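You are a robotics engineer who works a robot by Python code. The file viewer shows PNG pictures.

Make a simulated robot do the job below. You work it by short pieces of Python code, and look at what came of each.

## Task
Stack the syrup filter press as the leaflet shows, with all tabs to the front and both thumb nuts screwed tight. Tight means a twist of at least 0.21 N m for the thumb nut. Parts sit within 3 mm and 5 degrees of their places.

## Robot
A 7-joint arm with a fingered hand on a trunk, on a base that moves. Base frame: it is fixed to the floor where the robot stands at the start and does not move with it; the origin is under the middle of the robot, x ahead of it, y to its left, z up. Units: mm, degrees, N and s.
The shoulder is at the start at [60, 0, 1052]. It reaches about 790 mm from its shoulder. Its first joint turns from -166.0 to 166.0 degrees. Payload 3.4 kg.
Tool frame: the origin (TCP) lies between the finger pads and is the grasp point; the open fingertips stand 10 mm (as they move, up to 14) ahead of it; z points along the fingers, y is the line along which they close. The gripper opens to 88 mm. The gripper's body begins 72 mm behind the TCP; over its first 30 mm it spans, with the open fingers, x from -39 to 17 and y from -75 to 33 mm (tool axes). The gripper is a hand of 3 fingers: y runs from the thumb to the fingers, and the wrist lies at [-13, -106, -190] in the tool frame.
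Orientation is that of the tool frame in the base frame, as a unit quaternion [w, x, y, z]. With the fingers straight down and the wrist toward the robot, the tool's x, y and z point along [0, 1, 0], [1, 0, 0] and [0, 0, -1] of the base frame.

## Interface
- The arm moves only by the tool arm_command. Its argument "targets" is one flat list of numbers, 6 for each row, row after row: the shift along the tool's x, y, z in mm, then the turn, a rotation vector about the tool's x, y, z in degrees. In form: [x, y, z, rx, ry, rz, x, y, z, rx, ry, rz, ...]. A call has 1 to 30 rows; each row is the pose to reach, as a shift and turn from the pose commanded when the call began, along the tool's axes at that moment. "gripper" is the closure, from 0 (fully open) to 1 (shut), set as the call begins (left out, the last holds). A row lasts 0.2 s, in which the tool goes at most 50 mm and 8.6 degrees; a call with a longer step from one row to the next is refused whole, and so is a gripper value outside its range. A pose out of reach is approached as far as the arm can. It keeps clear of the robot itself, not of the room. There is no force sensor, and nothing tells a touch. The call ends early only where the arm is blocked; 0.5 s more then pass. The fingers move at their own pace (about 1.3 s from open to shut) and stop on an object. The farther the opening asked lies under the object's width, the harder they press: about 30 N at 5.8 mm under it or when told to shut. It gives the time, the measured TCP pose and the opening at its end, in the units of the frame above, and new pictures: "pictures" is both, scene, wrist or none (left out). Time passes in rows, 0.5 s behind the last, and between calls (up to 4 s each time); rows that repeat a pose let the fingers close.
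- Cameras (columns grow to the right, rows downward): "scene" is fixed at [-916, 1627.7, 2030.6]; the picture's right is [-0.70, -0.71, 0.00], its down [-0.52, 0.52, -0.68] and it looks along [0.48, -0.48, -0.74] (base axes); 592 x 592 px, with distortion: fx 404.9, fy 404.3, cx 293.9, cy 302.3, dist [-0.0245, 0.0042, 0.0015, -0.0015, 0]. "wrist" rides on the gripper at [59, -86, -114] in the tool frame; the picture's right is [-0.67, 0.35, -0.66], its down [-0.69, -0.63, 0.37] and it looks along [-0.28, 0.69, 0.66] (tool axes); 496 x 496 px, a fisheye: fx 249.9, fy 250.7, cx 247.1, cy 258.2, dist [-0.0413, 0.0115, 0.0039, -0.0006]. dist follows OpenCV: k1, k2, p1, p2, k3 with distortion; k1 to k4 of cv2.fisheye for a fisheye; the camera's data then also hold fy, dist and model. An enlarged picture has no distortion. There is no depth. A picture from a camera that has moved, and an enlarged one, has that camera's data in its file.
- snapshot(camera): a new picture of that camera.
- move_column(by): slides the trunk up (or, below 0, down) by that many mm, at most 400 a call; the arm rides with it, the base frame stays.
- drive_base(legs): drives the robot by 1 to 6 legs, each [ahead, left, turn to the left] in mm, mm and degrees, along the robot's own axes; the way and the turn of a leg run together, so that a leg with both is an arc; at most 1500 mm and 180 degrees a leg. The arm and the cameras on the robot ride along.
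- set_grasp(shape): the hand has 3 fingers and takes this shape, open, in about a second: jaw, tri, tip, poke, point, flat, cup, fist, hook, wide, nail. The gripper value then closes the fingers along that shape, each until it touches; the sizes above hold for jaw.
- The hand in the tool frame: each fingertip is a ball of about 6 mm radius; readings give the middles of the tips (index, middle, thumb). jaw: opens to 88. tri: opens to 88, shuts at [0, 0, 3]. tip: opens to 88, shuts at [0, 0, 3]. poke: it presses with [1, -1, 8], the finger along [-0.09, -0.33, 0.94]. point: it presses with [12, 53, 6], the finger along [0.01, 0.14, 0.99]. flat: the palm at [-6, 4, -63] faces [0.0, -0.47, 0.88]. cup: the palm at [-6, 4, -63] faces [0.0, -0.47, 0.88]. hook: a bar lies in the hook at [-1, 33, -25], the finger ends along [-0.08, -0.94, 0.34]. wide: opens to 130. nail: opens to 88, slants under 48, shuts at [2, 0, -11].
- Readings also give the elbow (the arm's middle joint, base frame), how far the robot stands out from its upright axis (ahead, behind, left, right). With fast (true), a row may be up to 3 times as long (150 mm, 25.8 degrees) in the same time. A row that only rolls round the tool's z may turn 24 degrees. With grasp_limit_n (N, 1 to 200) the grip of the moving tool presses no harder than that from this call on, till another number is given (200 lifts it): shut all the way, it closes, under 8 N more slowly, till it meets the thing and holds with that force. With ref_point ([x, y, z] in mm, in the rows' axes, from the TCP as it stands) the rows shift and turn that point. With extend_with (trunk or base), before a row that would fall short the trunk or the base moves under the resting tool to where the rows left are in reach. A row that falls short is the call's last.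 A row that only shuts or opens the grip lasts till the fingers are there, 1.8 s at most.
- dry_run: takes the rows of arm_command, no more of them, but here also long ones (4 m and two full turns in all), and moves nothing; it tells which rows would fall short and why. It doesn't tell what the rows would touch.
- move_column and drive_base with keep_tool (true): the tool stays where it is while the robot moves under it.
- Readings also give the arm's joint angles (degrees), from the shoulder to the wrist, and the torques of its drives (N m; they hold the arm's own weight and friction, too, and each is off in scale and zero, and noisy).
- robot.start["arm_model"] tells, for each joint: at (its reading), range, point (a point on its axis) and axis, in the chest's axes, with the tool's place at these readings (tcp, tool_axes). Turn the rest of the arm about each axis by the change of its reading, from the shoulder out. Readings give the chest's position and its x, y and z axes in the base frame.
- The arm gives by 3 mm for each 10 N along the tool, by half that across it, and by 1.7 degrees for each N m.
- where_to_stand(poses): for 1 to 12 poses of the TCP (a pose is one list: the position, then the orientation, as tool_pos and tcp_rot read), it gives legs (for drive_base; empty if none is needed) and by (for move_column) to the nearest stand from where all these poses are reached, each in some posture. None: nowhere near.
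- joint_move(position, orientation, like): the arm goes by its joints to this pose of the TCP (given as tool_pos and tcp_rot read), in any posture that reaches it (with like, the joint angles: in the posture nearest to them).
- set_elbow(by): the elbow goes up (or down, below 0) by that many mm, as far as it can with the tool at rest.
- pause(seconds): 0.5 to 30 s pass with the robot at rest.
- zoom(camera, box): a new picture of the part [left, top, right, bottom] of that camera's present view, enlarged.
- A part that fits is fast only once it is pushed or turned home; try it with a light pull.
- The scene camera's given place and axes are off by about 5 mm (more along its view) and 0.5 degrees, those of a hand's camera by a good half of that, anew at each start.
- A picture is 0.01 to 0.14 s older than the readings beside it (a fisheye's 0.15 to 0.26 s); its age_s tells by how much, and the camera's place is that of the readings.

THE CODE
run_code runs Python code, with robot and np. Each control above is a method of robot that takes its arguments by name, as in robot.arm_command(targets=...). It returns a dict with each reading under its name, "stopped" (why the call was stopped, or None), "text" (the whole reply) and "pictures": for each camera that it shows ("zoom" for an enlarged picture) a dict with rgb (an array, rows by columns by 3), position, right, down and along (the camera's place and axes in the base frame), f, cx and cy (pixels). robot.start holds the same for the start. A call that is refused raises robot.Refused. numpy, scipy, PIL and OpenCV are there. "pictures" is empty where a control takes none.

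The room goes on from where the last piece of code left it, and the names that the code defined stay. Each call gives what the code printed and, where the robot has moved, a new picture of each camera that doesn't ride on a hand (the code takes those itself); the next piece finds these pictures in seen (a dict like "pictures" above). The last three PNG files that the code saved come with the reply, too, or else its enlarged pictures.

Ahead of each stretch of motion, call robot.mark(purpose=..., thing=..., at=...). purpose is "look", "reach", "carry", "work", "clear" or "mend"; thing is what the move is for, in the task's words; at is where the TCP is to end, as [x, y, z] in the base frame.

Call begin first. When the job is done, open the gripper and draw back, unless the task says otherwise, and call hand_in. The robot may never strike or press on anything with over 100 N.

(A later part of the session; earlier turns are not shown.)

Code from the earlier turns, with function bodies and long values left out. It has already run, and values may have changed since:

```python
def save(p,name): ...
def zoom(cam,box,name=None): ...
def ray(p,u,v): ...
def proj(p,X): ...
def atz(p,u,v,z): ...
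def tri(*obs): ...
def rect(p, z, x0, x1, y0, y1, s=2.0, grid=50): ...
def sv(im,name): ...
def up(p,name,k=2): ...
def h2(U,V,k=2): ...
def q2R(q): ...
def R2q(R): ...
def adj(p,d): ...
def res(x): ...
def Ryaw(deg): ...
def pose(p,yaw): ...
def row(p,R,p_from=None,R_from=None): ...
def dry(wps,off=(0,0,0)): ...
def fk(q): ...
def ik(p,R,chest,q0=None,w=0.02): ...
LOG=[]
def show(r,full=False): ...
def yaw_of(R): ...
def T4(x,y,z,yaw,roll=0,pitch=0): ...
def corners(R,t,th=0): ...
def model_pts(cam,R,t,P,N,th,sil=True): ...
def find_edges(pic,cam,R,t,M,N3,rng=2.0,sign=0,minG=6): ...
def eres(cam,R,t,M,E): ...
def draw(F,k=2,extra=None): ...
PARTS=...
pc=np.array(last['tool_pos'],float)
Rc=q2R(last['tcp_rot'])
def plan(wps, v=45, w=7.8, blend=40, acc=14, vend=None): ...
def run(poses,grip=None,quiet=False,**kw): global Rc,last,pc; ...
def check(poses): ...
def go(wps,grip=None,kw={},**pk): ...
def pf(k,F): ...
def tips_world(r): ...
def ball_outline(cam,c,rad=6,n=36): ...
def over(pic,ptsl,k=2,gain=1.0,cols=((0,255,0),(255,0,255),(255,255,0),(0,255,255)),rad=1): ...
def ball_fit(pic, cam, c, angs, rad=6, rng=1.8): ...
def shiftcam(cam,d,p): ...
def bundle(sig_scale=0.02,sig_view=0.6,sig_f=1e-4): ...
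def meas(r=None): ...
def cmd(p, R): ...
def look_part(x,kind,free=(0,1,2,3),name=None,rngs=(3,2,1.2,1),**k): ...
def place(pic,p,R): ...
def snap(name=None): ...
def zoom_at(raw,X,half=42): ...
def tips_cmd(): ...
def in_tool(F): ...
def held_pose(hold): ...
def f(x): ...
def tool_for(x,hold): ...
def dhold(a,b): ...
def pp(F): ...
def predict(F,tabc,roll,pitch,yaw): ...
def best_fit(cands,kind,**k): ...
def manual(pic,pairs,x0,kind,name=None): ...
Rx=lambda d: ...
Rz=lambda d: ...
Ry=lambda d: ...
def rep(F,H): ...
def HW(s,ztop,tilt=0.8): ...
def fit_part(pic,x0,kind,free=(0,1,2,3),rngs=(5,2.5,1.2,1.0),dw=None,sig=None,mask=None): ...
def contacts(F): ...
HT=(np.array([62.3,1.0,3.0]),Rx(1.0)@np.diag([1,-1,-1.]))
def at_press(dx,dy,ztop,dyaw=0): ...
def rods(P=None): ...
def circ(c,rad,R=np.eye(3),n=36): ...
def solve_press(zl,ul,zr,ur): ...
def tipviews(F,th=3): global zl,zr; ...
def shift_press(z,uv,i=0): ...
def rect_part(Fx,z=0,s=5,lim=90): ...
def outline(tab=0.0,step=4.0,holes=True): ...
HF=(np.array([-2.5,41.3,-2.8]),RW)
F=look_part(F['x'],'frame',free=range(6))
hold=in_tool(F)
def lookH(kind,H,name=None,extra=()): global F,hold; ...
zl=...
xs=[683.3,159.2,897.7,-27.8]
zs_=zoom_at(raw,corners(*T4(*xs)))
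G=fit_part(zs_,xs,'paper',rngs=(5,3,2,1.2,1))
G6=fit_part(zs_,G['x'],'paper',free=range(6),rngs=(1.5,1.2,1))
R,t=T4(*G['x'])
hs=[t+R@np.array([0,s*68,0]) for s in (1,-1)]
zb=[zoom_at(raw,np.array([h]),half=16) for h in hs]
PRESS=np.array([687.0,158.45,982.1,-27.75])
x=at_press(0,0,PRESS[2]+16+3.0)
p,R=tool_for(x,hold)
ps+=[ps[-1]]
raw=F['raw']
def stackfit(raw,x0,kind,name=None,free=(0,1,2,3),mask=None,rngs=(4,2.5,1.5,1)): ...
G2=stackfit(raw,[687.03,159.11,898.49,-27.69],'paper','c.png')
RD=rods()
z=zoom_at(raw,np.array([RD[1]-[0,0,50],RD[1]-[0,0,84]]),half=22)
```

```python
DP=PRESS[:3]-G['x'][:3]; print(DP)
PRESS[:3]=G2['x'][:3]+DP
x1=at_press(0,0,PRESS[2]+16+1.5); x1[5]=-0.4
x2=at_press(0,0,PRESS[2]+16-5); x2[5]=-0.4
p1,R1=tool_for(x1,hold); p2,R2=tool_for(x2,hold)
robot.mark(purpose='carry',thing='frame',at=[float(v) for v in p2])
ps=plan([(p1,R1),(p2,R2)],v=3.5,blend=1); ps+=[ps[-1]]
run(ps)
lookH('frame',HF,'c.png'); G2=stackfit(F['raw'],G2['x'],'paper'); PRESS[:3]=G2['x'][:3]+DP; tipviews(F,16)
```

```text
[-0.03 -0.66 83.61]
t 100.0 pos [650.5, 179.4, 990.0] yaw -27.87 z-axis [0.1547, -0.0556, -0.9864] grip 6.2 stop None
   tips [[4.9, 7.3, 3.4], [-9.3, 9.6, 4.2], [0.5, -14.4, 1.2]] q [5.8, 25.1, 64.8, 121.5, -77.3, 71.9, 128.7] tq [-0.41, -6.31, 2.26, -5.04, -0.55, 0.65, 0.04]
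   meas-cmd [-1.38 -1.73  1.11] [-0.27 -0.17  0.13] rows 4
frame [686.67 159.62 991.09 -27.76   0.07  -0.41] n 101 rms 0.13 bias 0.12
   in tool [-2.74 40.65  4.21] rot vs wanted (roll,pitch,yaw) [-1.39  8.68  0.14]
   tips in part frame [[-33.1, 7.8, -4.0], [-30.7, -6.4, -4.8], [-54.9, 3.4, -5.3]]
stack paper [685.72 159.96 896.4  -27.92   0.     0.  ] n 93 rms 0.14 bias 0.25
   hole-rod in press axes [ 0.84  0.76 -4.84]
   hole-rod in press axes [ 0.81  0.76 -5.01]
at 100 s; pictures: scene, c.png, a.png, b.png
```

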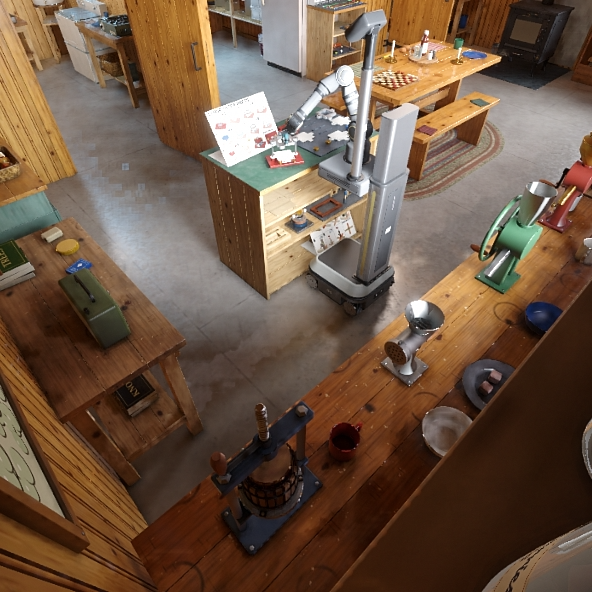

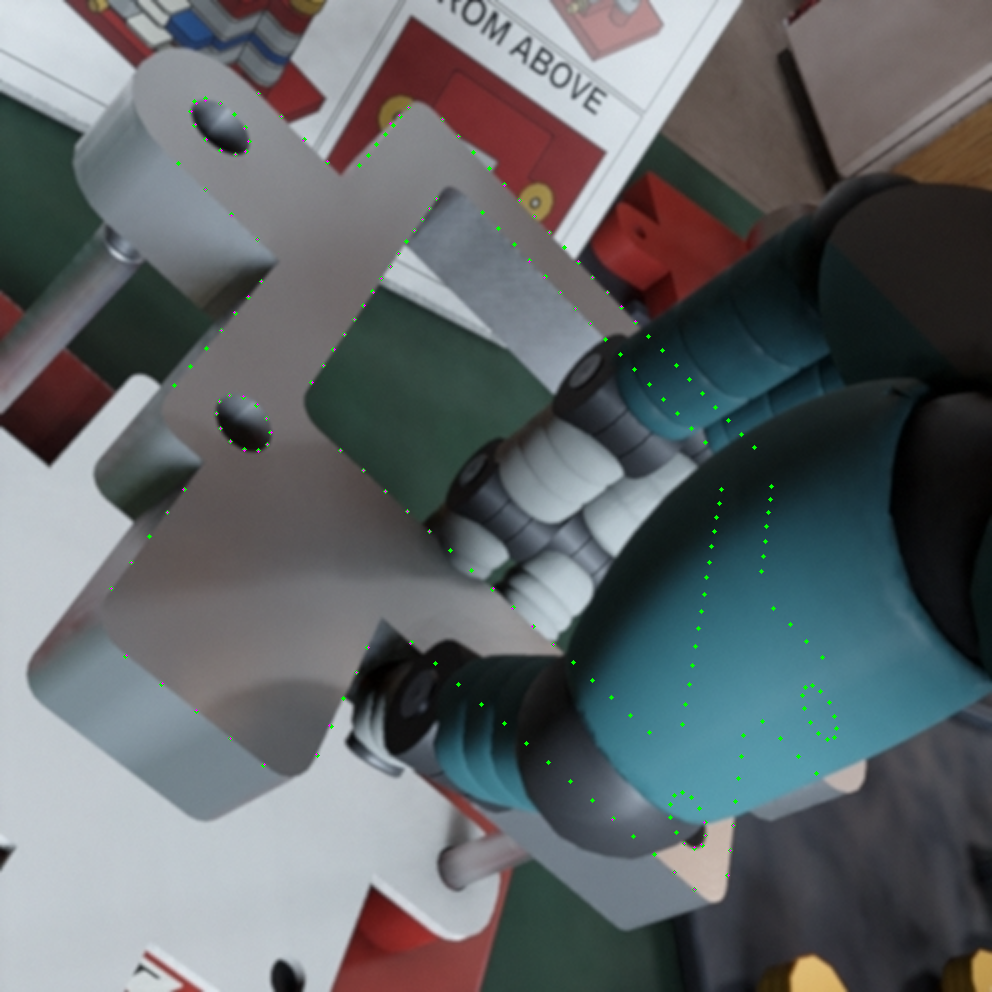

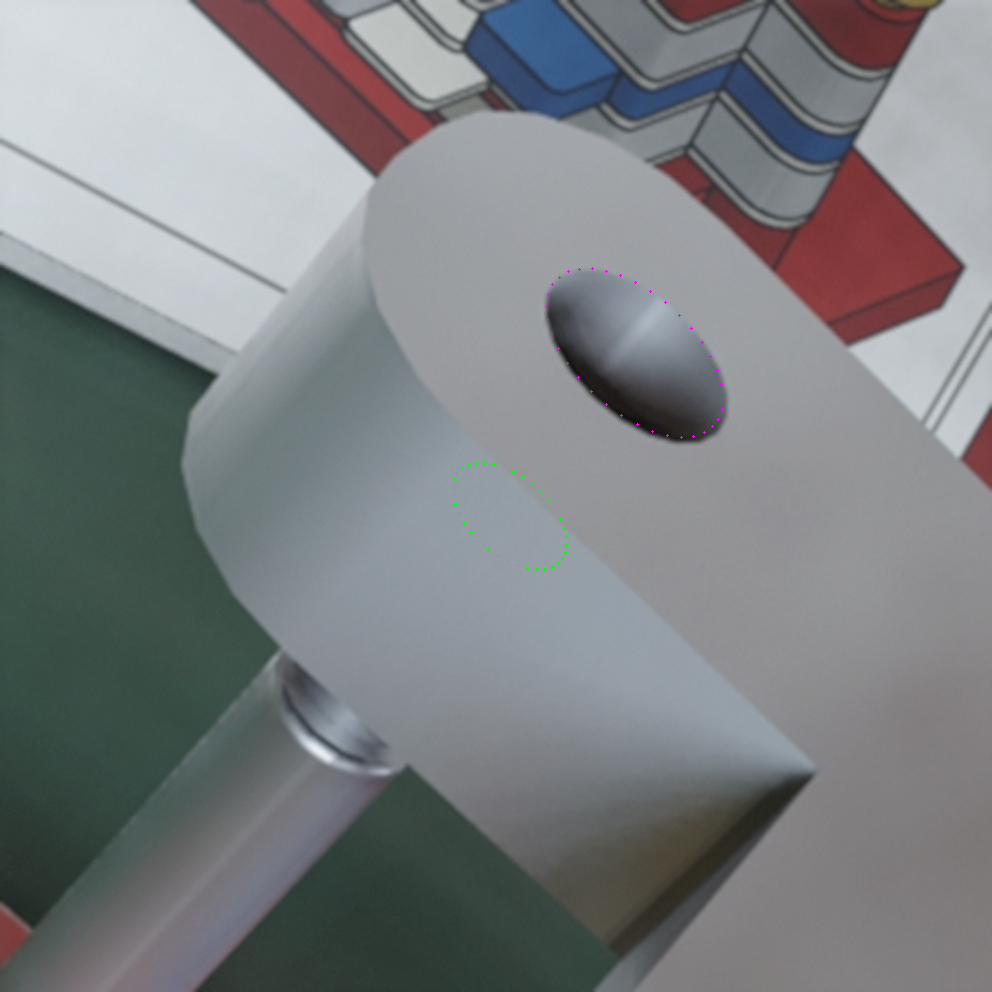

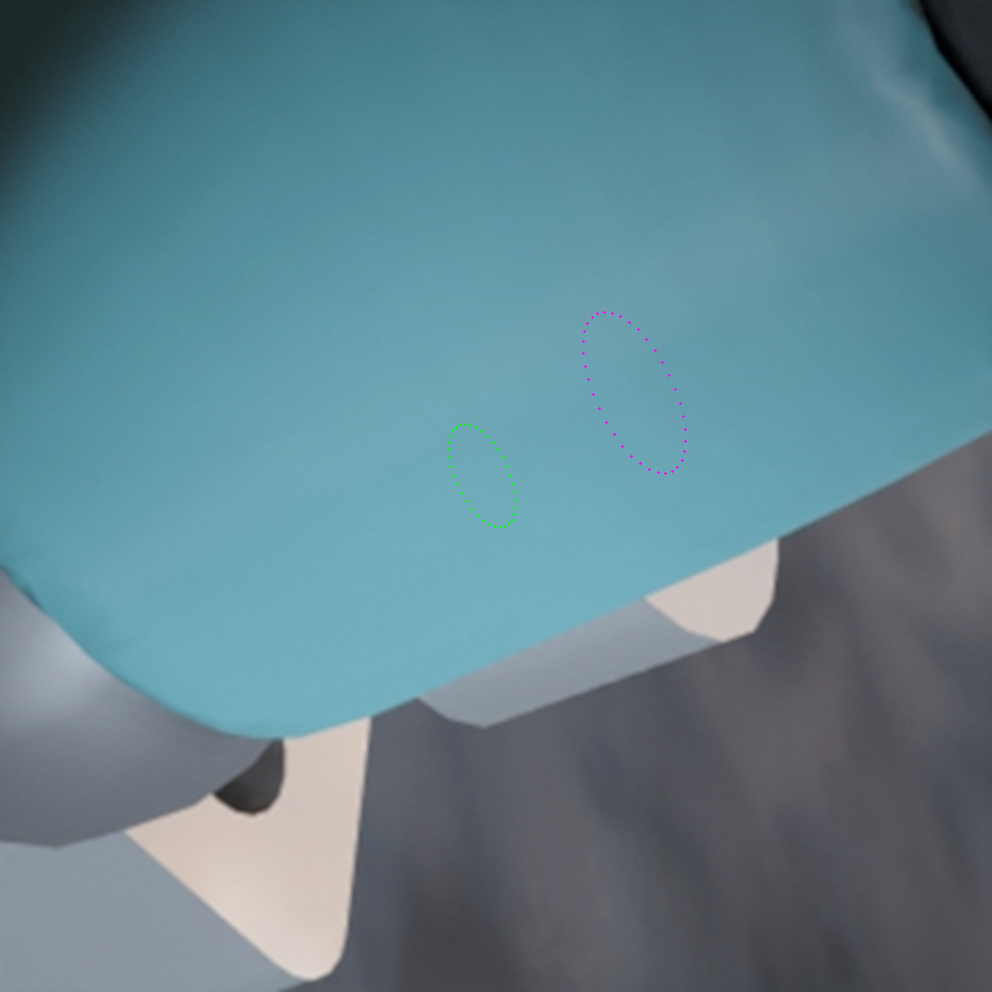

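```python
x2=at_press(0.3,0.3,G2['x'][2]+16+1.0); x2[5]=-0.2
p2,R2=tool_for(x2,hold)
robot.mark(purpose='carry',thing='frame',at=[float(v) for v in p2])
ps=plan([(p2,R2)],v=12,acc=6); ps+=[ps[-1]]
assert check(ps); run(ps)
lookH('frame',HF,'c.png'); G2=stackfit(F['raw'],G2['x'],'paper','a.png',mask=lambda P:(P[:,0]<-52)&(P[:,1]<10),free=(0,1,2))
```

```text
t 102.2 pos [650.8, 179.5, 914.2] yaw -28.02 z-axis [0.1471, -0.0511, -0.9878] grip 5.1 stop None
   tips [[4.7, 6.4, 4.7], [-7.9, 8.0, 3.1], [-0.3, -11.0, 1.0]] q [-3.0, 38.2, 54.4, 122.7, -90.1, 72.7, 141.2] tq [-0.4, -4.92, 1.45, -1.69, -0.15, -0.07, -0.03]
   meas-cmd [-0.49 -1.42  2.85] [-0.02  0.04 -0.03] rows 9
frame [686.8  159.09 911.79 -27.62   0.08  -0.28] n 104 rms 0.13 bias 0.12
   in tool [-2.75 41.17  5.93] rot vs wanted (roll,pitch,yaw) [-1.3   8.6   0.27]
   tips in part frame [[-34.5, 7.6, -3.8], [-33.2, -5.0, -2.3], [-52.3, 2.7, -2.9]]
Traceback (most recent call last):
  File "code71", line 6, in <module>
    lookH('frame',HF,'c.png'); G2=stackfit(F['raw'],G2['x'],'paper','a.png',mask=lambda P:(P[:,0]<-52)&(P[:,1]<10),free=(0,1,2))
                                  ~~~~~~~~^^^^^^^^^^^^^^^^^^^^^^^^^^^^^^^^^^^^^^^^^^^^^^^^^^^^^^^^^^^^^^^^^^^^^^^^^^^^^^^^^^^^^^
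  File "code69", line 4, in stackfit
    x0=list(x0)+[0]*(6-len(x0)); pic=zoom_at(raw,corners(*T4(*x0))); Gq=fit_part(pic,x0,kind,free=free,rngs=rngs,mask=mask); pf('stack '+kind,Gq)
                                                                        ~~~~~~~~^^^^^^^^^^^^^^^^^^^^^^^^^^^^^^^^^^^^^^^^^^^
  File "code39", line 25, in fit_part
    wgt=np.where(fc[E[:,0].astype(int)],0.5,1.0)
                    ~^^^^^
IndexError: too many indices for array: array is 1-dimensional, but 2 were indexed
at 102 s; pictures: scene, c.png
```

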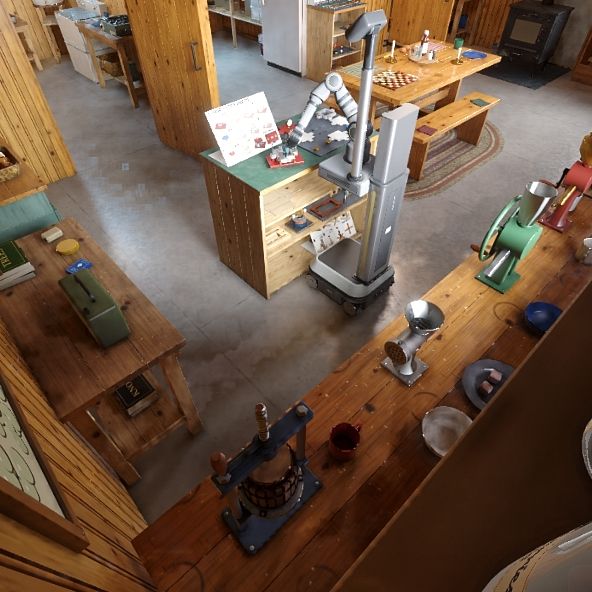

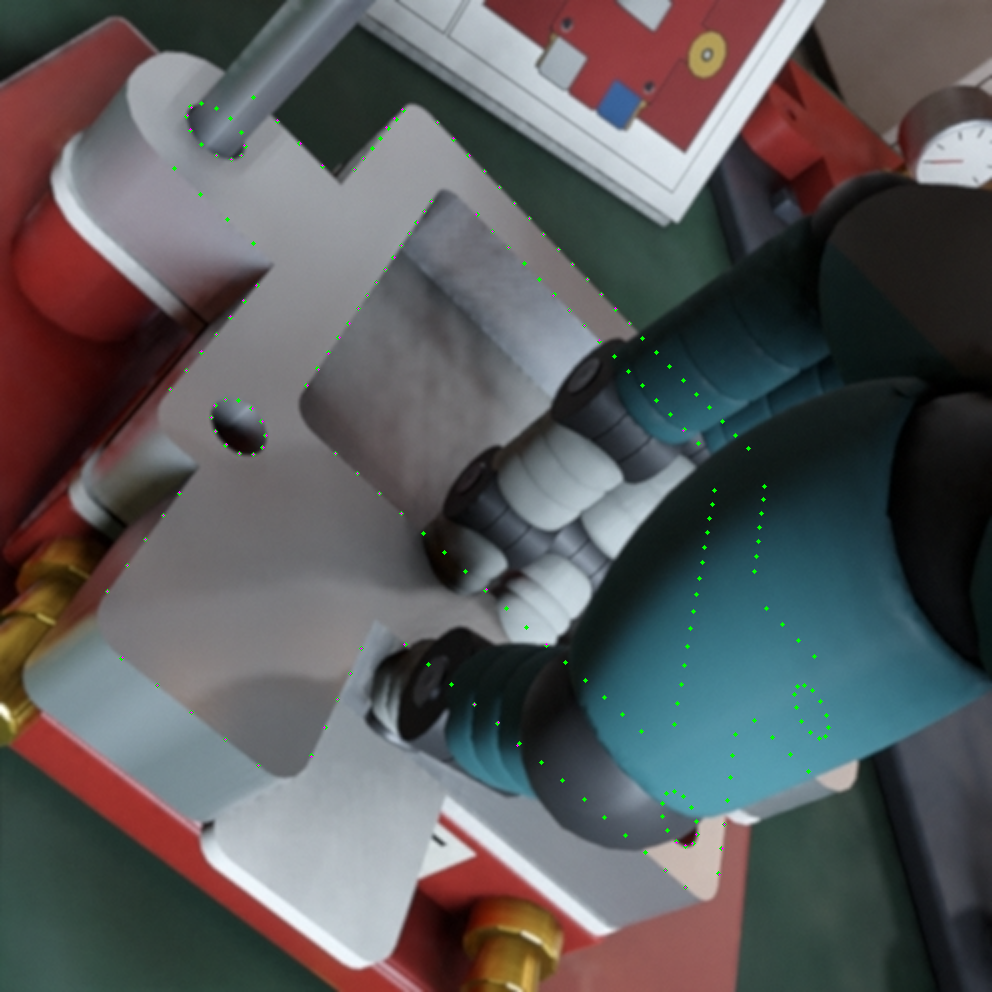

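```python
print(PARTS, HT)
xP=list(PARTS['P4'][:4]) if 'P4' in PARTS else None
print(xP)
pT,RT=tool_for(xP+[0,0],HT); print(pT,yaw_of(RT))
up1=np.array([pc[0]-2,pc[1]+1,1012.])
wps=[(up1,Ryaw(-30),30),(np.array([715.,-60,1012]),Ryaw(-62)),(pT+[0,10,70],RT),(pT+[0,0,22],RT,20)]
ps=plan(wps,blend=[25,120,40]); print(len(ps),check(ps))
```

```text
{'P1': ('paper', [np.float64(794.8114025134953), np.float64(-110.8791244461919), 879.6, -0.63]), 'P2': ('paper', [np.float64(656.0362946451062), np.float64(-278.4526267557022), 879.6, -0.63]), 'P3': ('paper', [936.9, -282.7, 879.3, -0.5]), 'P4': ('paper', [np.float64(791.2235420546168), np.float64(-448.96801547897), 879.6, -0.63]), 'F1': ('frame', [np.float64(793.0655068754844), np.float64(-279.8000411178428), 892.7, -0.63]), 'F2': ('frame', [np.float64(923.7596778917668), np.float64(-450.514680506842), 892.7, -0.63]), 'B': ('blue', [np.float64(654.2486659156611), np.float64(-447.3947224312849), 886.6, -0.63]), 'T': ('top', [np.float64(931.7457480064038), np.float64(-112.26082801368284), 892.6, -0.63])} (array([62.3,  1. ,  3. ]), array([[ 1.  ,  0.  ,  0.  ],
       [ 0.  , -1.  ,  0.02],
       [ 0.  , -0.02, -1.  ]]))
['paper', [np.float64(791.2235420546168), np.float64(-448.96801547897), 879.6, -0.63]]
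Traceback (most recent call last):
  File "code72", line 4, in <module>
    pT,RT=tool_for(xP+[0,0],HT); print(pT,yaw_of(RT))
          ~~~~~~~~^^^^^^^^^^^^^
  File "code26", line 3, in tool_for
    R,t=T4(*x); Rt=R@hold[1].T; return t-Rt@hold[0],Rt
        ~~^^^^
  File "code14", line 30, in T4
    return Rot.from_euler('ZYX',[yaw,pitch,roll],degrees=True).as_matrix(),np.array([x,y,z],float)
                                                                           ~~~~~~~~^^^^^^^^^^^^^^^
ValueError: setting an array element with a sequence. The requested array has an inhomogeneous shape after 1 dimensions. The detected shape was (3,) + inhomogeneous part.
at 102 s; pictures: none, as the robot has not moved
```

```python
xP=[float(v) for v in PARTS['P4'][1]]
pT,RT=tool_for(xP+[0,0],HT); print(pT,yaw_of(RT))
up1=np.array([pc[0]-2,pc[1]+1,1012.])
wps=[(up1,Ryaw(-30),30),(np.array([715.,-60,1012]),Ryaw(-62)),(pT+[0,10,70],RT),(pT+[0,0,22],RT,20)]
ps=plan(wps,blend=[25,120,40]); print(len(ps)); assert check(ps)
print([ (r['grip_width']) for r in LOG[-14:]])
print(np.array([p for p,R in ps]).round(0))
```

```text
[ 728.94 -447.23  882.58] -90.63
21
[21.4, 21.3, 21.3, 21.3, 36.2, 32.6, 32.6, 9.3, 6.4, 6.0, 6.3, 6.2, 6.2, 5.1]
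[[ 651.  181.  925.]
 [ 651.  181.  950.]
 [ 650.  182.  979.]
 [ 652.  173. 1008.]
 [ 663.  132. 1012.]
 [ 674.   91. 1012.]
 [ 685.   49. 1012.]
 [ 696.    7. 1011.]
 [ 704.  -36. 1009.]
 [ 711.  -79. 1006.]
 [ 716. -121. 1001.]
 [ 719. -164.  996.]
 [ 720. -207.  989.]
 [ 722. -250.  982.]
 [ 724. -293.  975.]
 [ 725. -335.  969.]
 [ 727. -378.  962.]
 [ 728. -418.  953.]
 [ 729. -440.  934.]
 [ 729. -445.  915.]
 [ 729. -447.  905.]]
at 102 s; pictures: scene
```

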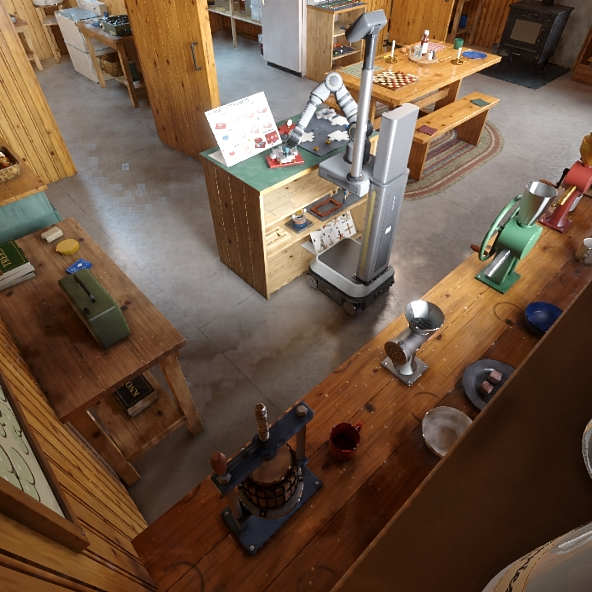

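```python
robot.mark(purpose='clear',thing='frame',at=[float(v) for v in up1])
run([(pc.copy(),Rc)]*2,grip=1-39/88,grasp_limit_n=200)
robot.mark(purpose='reach',thing='paper',at=[float(v) for v in pT])
run(ps+[ps[-1]])
F=look_part(xP,'paper',name='c.png',rngs=(8,5,3,2,1.2,1)); pf('P4',F); rep(F,HT); contacts(F)
zoom('scene',[265,130,305,170],'a.png');
```

```text
t 103.6 pos [651.9, 179.1, 912.9] yaw -28.02 z-axis [0.1471, -0.0511, -0.9878] grip 39.2 stop None
   tips [[5.5, 26.5, 4.0], [-8.9, 25.6, 2.9], [0.1, -24.9, 3.0]] q [-2.8, 38.2, 54.2, 122.7, -90.2, 72.4, 141.2] tq [-0.84, -4.91, 2.57, -0.74, 0.24, -0.62, -0.17]
   meas-cmd [ 0.61 -1.82  1.55] [-0.02  0.04 -0.03] rows 2
t 108.7 pos [728.8, -450.2, 903.3] yaw -90.57 z-axis [-0.0001, -0.016, -0.9999] grip 39.3 stop None
   tips [[5.5, 26.5, 4.0], [-8.9, 25.6, 2.9], [0.2, -25.7, 4.0]] q [58.6, 56.5, 34.9, 73.4, -78.2, 55.5, 95.8] tq [-0.24, -10.85, 2.29, -4.65, -0.35, 0.06, 0.0]
   meas-cmd [-0.14 -2.97 -1.28] [ 0.08 -0.01  0.06] rows 22
P4 [ 790.13 -446.78  879.82   -0.84    0.      0.  ] n 108 rms 0.08 bias 0.25
   in tool [61.19 -1.55 24.74] rot vs wanted (roll,pitch,yaw) [ 0.    0.   -0.21]
   tips in part frame [[-55.6, -27.9, 21.2], [-70.0, -27.0, 22.3], [-61.1, 24.3, 20.3]]
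at 109 s; pictures: scene, c.png, a.png
```

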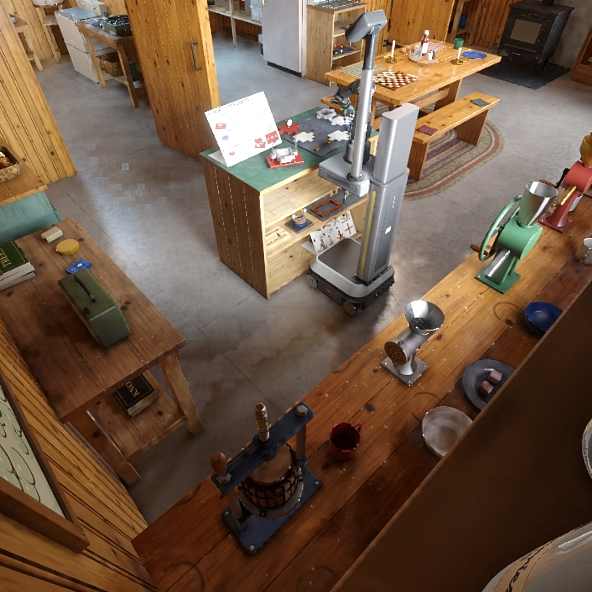

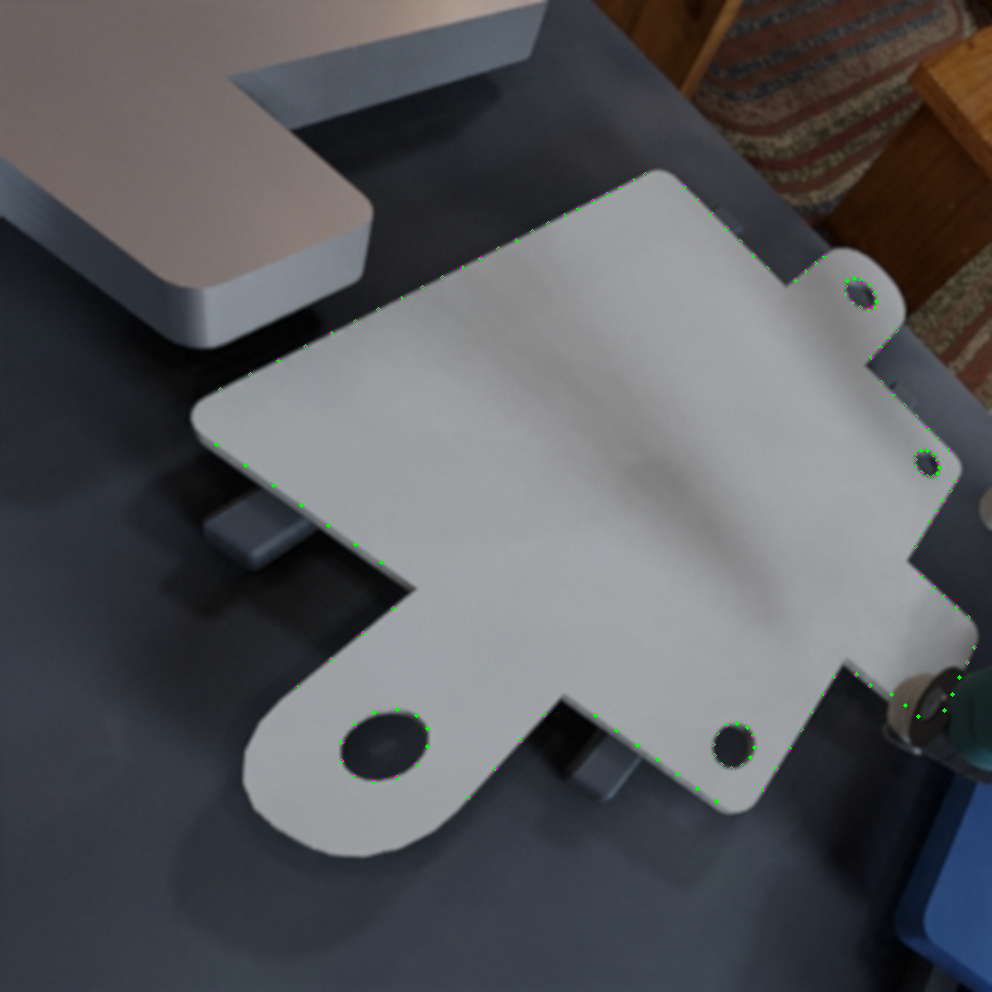

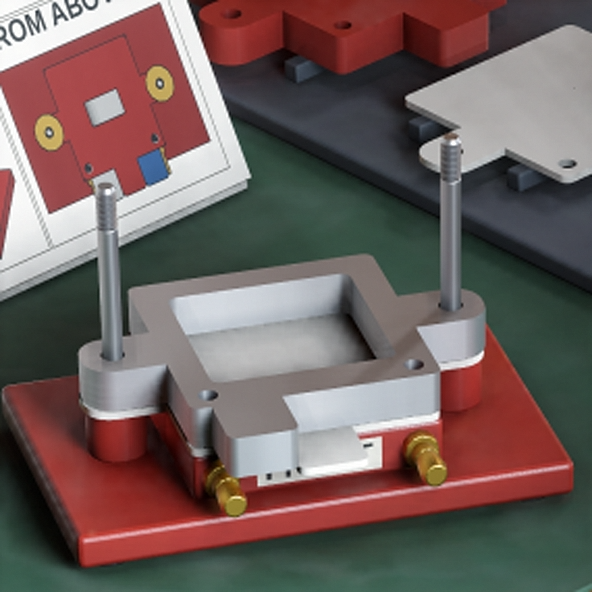

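```python
pT,RT=tool_for(F['x'],HT)
robot.mark(purpose='reach',thing='paper',at=[float(v) for v in pT])
ps=plan([(pT,RT)],v=12,acc=8); run(ps+[ps[-1]])
F=look_part(F['x'],'paper',name='c.png'); pf('P4',F); rep(F,HT); contacts(F)
```

```text
t 109.9 pos [729.1, -445.3, 882.7] yaw -91.03 z-axis [-0.0001, -0.016, -0.9999] grip 39.3 stop None
   tips [[5.5, 26.5, 4.0], [-8.9, 25.6, 2.9], [0.2, -25.7, 4.0]] q [57.4, 58.1, 33.2, 74.2, -79.6, 54.3, 99.2] tq [-0.22, -10.34, 1.95, -5.05, -0.34, -0.05, -0.06]
   meas-cmd [ 1.24 -0.48 -0.1 ] [ 0.08 -0.01 -0.19] rows 4
P4 [ 789.94 -448.8   878.54   -0.49    0.      0.  ] n 124 rms 0.09 bias 0.25
   in tool [62.13  2.99  4.31] rot vs wanted (roll,pitch,yaw) [ 0.   -0.    0.35]
   tips in part frame [[-56.8, -23.1, 0.7], [-71.2, -22.1, 1.8], [-61.8, 29.1, -0.2]]
at 110 s; pictures: scene, c.png
```

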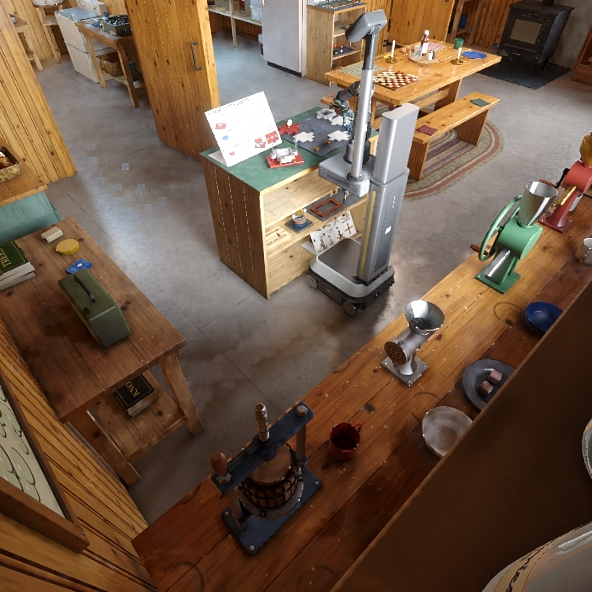

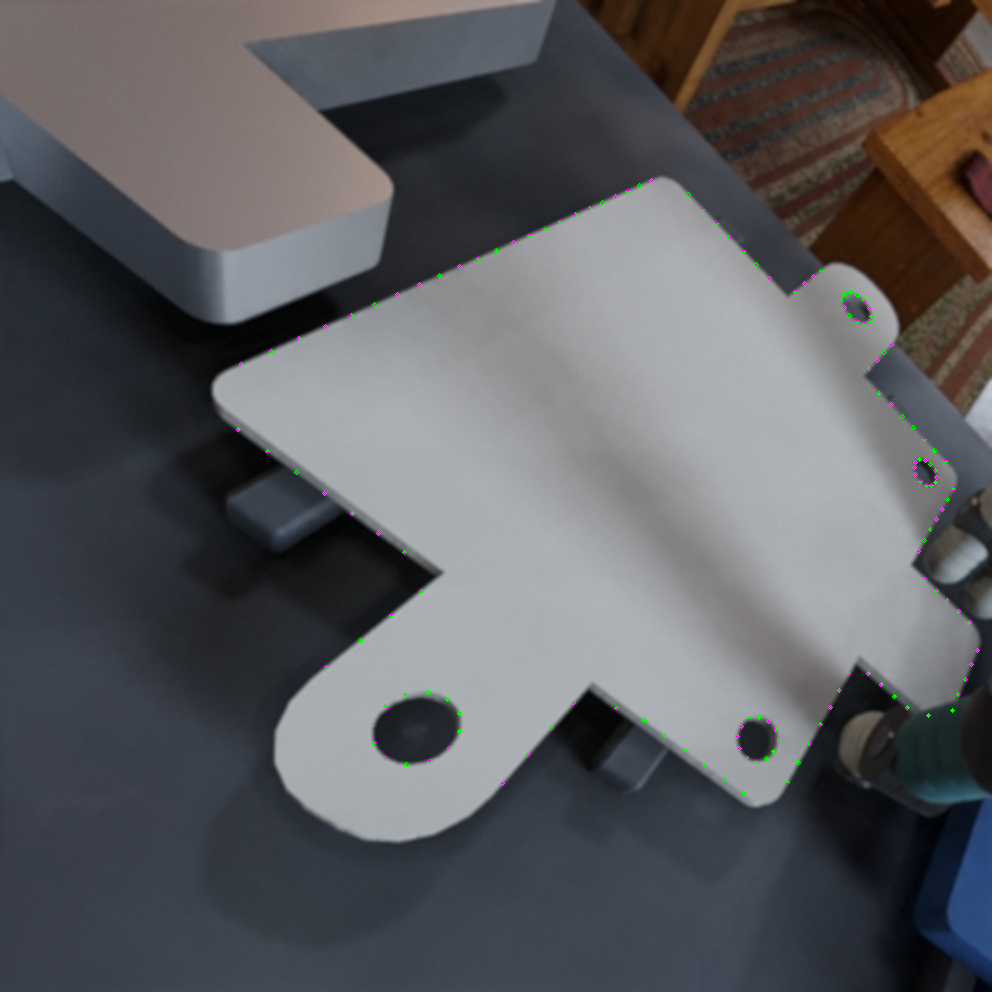

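```python
pT,RT=tool_for(F['x'],HT); pT=pT+[0,-0.3,0.1]
run([(pT,RT)]*2,grip=1-34/88)
F=look_part(F['x'],'paper'); pf('P4',F); rep(F,HT); contacts(F)
```

```text
t 110.6 pos [727.8, -447.5, 881.8] yaw -90.46 z-axis [-0.0001, -0.016, -0.9999] grip 32.9 stop None
   tips [[5.2, 19.4, 2.5], [-9.1, 23.3, 2.9], [0.2, -19.1, 2.6]] q [57.7, 58.3, 33.1, 73.9, -79.6, 53.7, 98.4] tq [-0.89, -10.47, 2.15, -4.98, -0.31, 0.13, -0.05]
   meas-cmd [0.15 0.01 0.17] [ 0.08 -0.    0.03] rows 2
P4 [ 790.65 -449.36  877.96   -0.22    0.      0.  ] n 120 rms 0.09 bias 0.25
   in tool [63.01  1.25  3.69] rot vs wanted (roll,pitch,yaw) [-0.   -0.    0.27]
   tips in part frame [[-57.9, -17.9, 1.5], [-72.2, -21.7, 1.2], [-62.7, 20.7, 0.7]]
at 111 s; pictures: scene, 412_zoom.png
```

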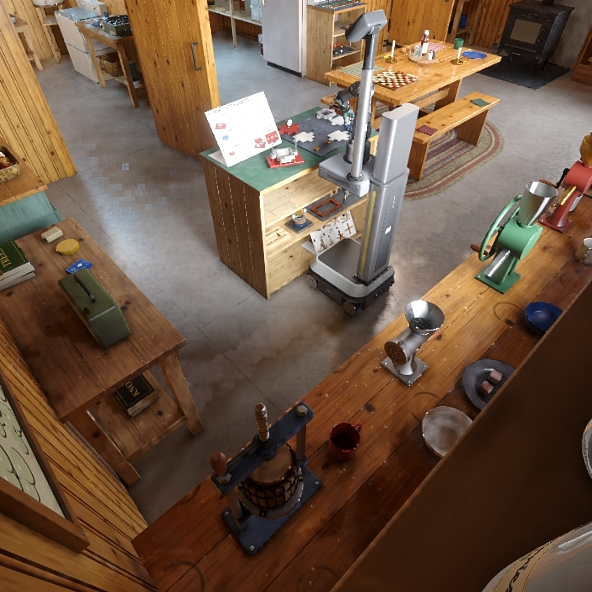

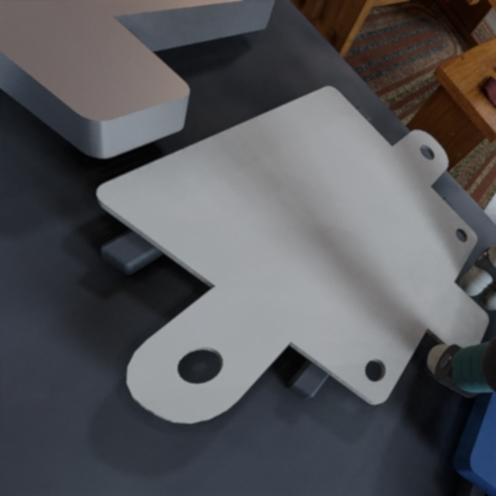

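```python
pT=pc+np.array([0.5,0,-0.6])
run([(pT,Rc)]*5,grip=1.0,grasp_limit_n=5)
hold=in_tool(F); lookH('paper',HT,'c.png')
```

```text
t 112.4 pos [728.5, -449.8, 881.5] yaw -90.46 z-axis [-0.0001, -0.016, -0.9999] grip 24.2 stop None
   tips [[4.0, 16.2, 3.3], [-9.2, 18.0, 2.3], [0.2, -19.1, 2.6]] q [57.6, 58.5, 33.0, 73.7, -79.7, 53.7, 98.5] tq [-0.24, -10.55, 2.06, -4.6, -0.33, 0.03, -0.02]
   meas-cmd [ 0.35 -2.29  0.47] [ 0.08 -0.    0.03] rows 5
paper [ 790.72 -448.9   878.9    -0.33    0.05   -1.35] n 116 rms 0.08 bias 0.25
   in tool [62.58  0.82  2.13] rot vs wanted (roll,pitch,yaw) [ 0.05 -1.35  0.16]
   tips in part frame [[-58.6, -15.2, 0.5], [-71.8, -17.0, 1.8], [-62.3, 20.1, 0.6]]
at 112 s; pictures: scene, c.png
```

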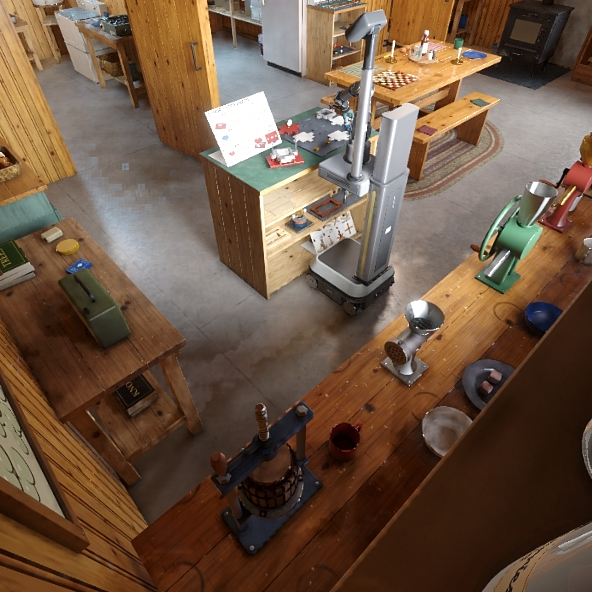

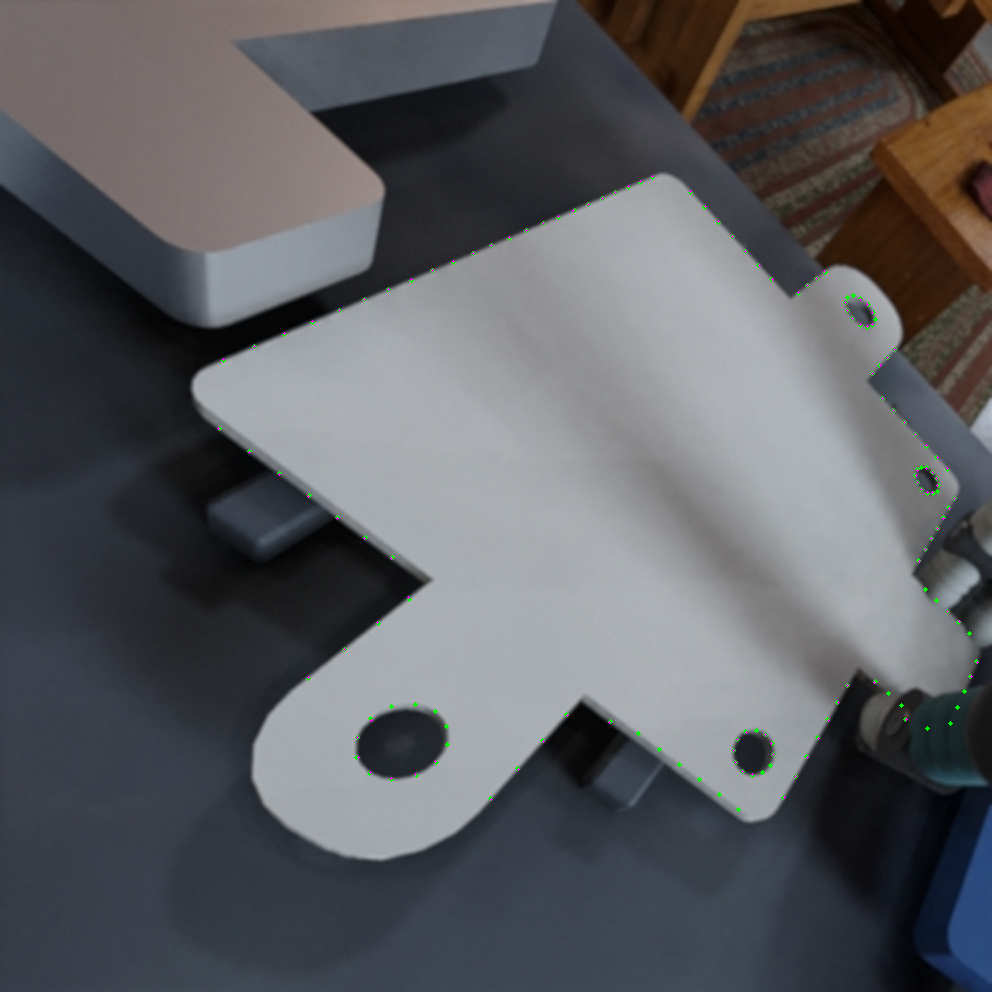

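```python
robot.mark(purpose='carry',thing='paper',at=[float(v) for v in pc+[0,0,5]])
p=pc.copy(); run([(p+[0,0,2.5],Rc),(p+[0,0,5],Rc),(p+[0,0,5],Rc)])
lookH('paper',HT,'c.png',extra=[(0,0,-3,0,0,3)])
```

```text
t 113.2 pos [727.4, -448.4, 886.1] yaw -90.46 z-axis [-0.0001, -0.016, -0.9999] grip 24.1 stop None
   tips [[5.1, 18.4, 2.4], [-9.2, 18.0, 2.3], [0.2, -19.1, 2.6]] q [57.7, 58.0, 33.2, 73.8, -79.3, 53.9, 98.0] tq [0.13, -11.07, 2.23, -4.45, -0.29, 0.09, -0.03]
   meas-cmd [-0.75 -0.89  0.07] [ 0.08 -0.    0.03] rows 3
paper [ 790.91 -449.29  881.4    -0.74    0.05    0.81] n 114 rms 0.07 bias 0.25
   in tool [62.77  1.16  4.64] rot vs wanted (roll,pitch,yaw) [ 0.05  0.81 -0.25]
   tips in part frame [[-57.6, -17.4, 1.7], [-71.9, -17.1, 1.6], [-62.7, 20.0, 0.8]]
at 113 s; pictures: scene, c.png
```

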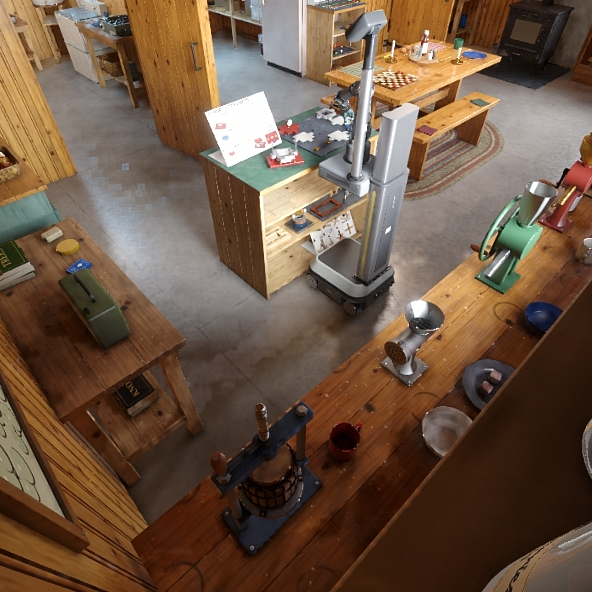

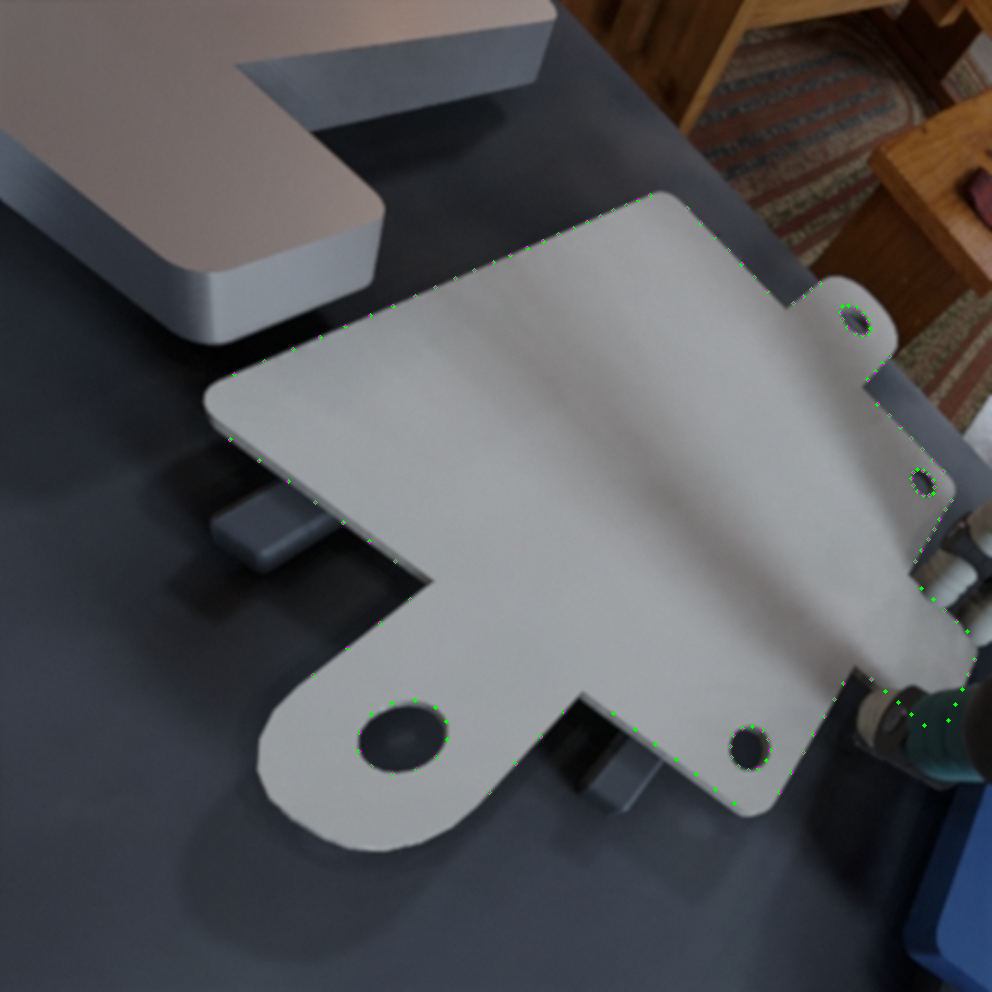

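```python
p=pc.copy(); run([(p+[0,0,0.5*i],Rc) for i in range(1,5)],grip=1.0,grasp_limit_n=10)
lookH('paper',HT,'c.png',extra=[(0,0,-3,0,0,3)])
```

```text
t 114.3 pos [728.1, -449.1, 888.2] yaw -90.46 z-axis [-0.0001, -0.016, -0.9999] grip 21.5 stop None
   tips [[5.1, 16.9, 4.5], [-9.3, 17.2, 3.0], [0.6, -19.6, 3.2]] q [57.8, 57.7, 33.3, 73.9, -79.0, 54.1, 97.7] tq [0.13, -11.11, 2.24, -4.45, -0.28, 0.05, -0.06]
   meas-cmd [-0.05 -1.59  0.17] [ 0.08 -0.    0.03] rows 4
paper [ 790.66 -450.39  881.13   -1.87   -0.07    2.81] n 114 rms 0.11 bias 0.25
   in tool [62.53  2.22  6.93] rot vs wanted (roll,pitch,yaw) [-0.03  2.81 -1.38]
   tips in part frame [[-57.1, -16.0, -0.1], [-71.6, -16.6, 0.7], [-62.5, 20.4, 0.3]]
at 114 s; pictures: scene, c.png
```

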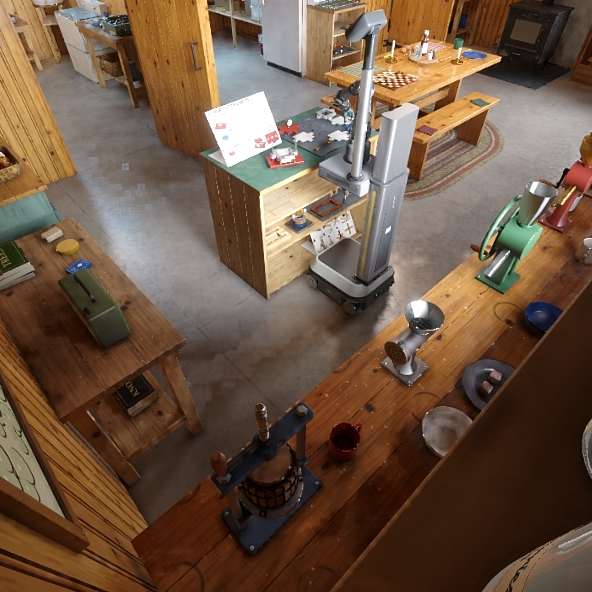

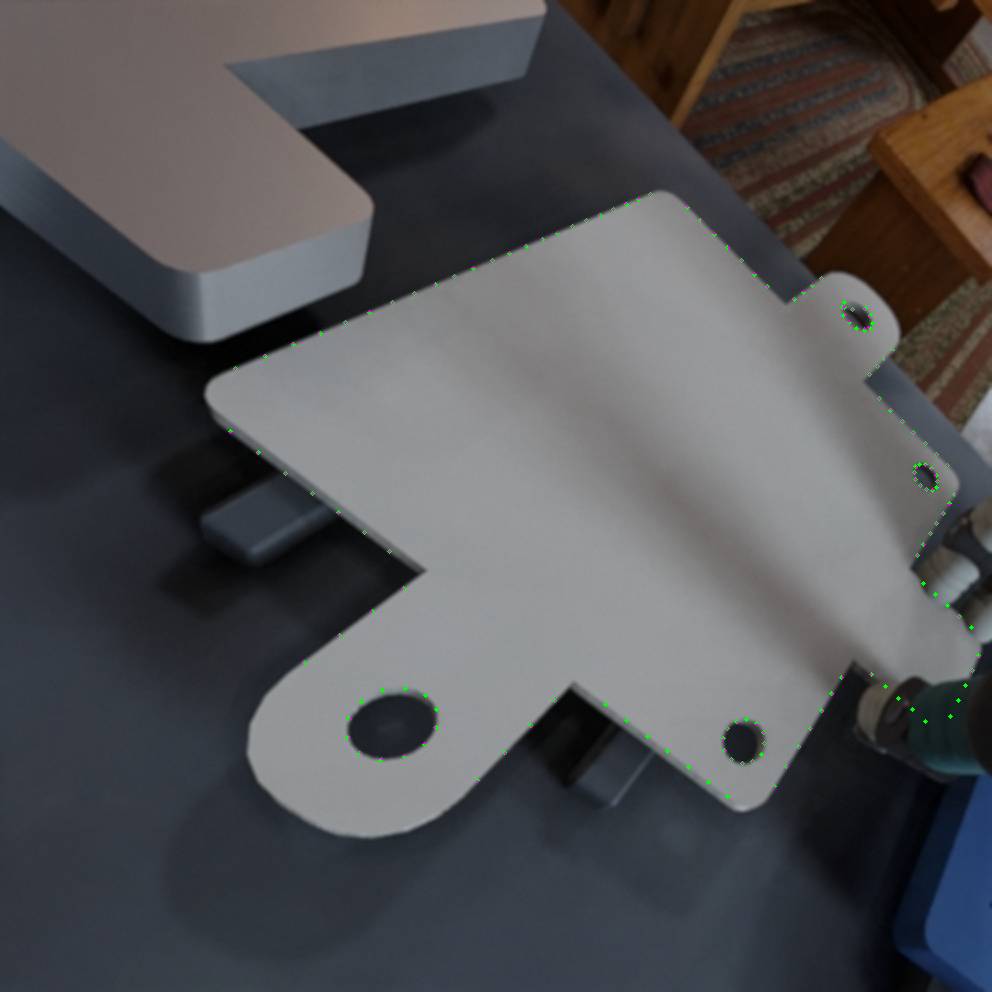

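```python
PRESS_F=PRESS.copy(); PRESS_F[:3]=[686.7,159.6,980.1]; PRESS_T=np.array([683.6,159.4,980.6,-27.7]); PRESS=PRESS_T.copy()
x=F['x'].copy(); x[2]+=28; x[0]-=2; x[5]=0; x[4]=0
p,R=tool_for(x,hold)
robot.mark(purpose='carry',thing='paper',at=[float(v) for v in p])
ps=plan([(p,R)],v=14,acc=7); run(ps)
lookH('paper',HT,'c.png',extra=[(0,0,-3,0,0,3)])
```

```text
t 115.5 pos [725.0, -448.8, 912.8] yaw -90.59 z-axis [0.0419, -0.0162, -0.999] grip 21.5 stop None
   tips [[5.1, 16.9, 4.5], [-9.3, 17.2, 3.0], [0.6, -19.6, 3.2]] q [61.1, 53.9, 36.2, 77.4, -78.9, 53.3, 98.2] tq [-0.68, -10.38, 2.29, -5.1, -0.31, 0.07, -0.05]
   meas-cmd [-0.89 -1.29 -0.15] [ 0.1   0.4  -0.06] rows 4
paper [ 788.56 -450.54  905.48   -1.96   -0.04    3.22] n 109 rms 0.14 bias 0.25
   in tool [62.25  2.31 10.58] rot vs wanted (roll,pitch,yaw) [-0.03  6.03 -1.47]
   tips in part frame [[-57.1, -15.9, 0.3], [-71.6, -16.6, 0.3], [-62.6, 20.4, 0.5]]
at 116 s; pictures: scene, c.png
```

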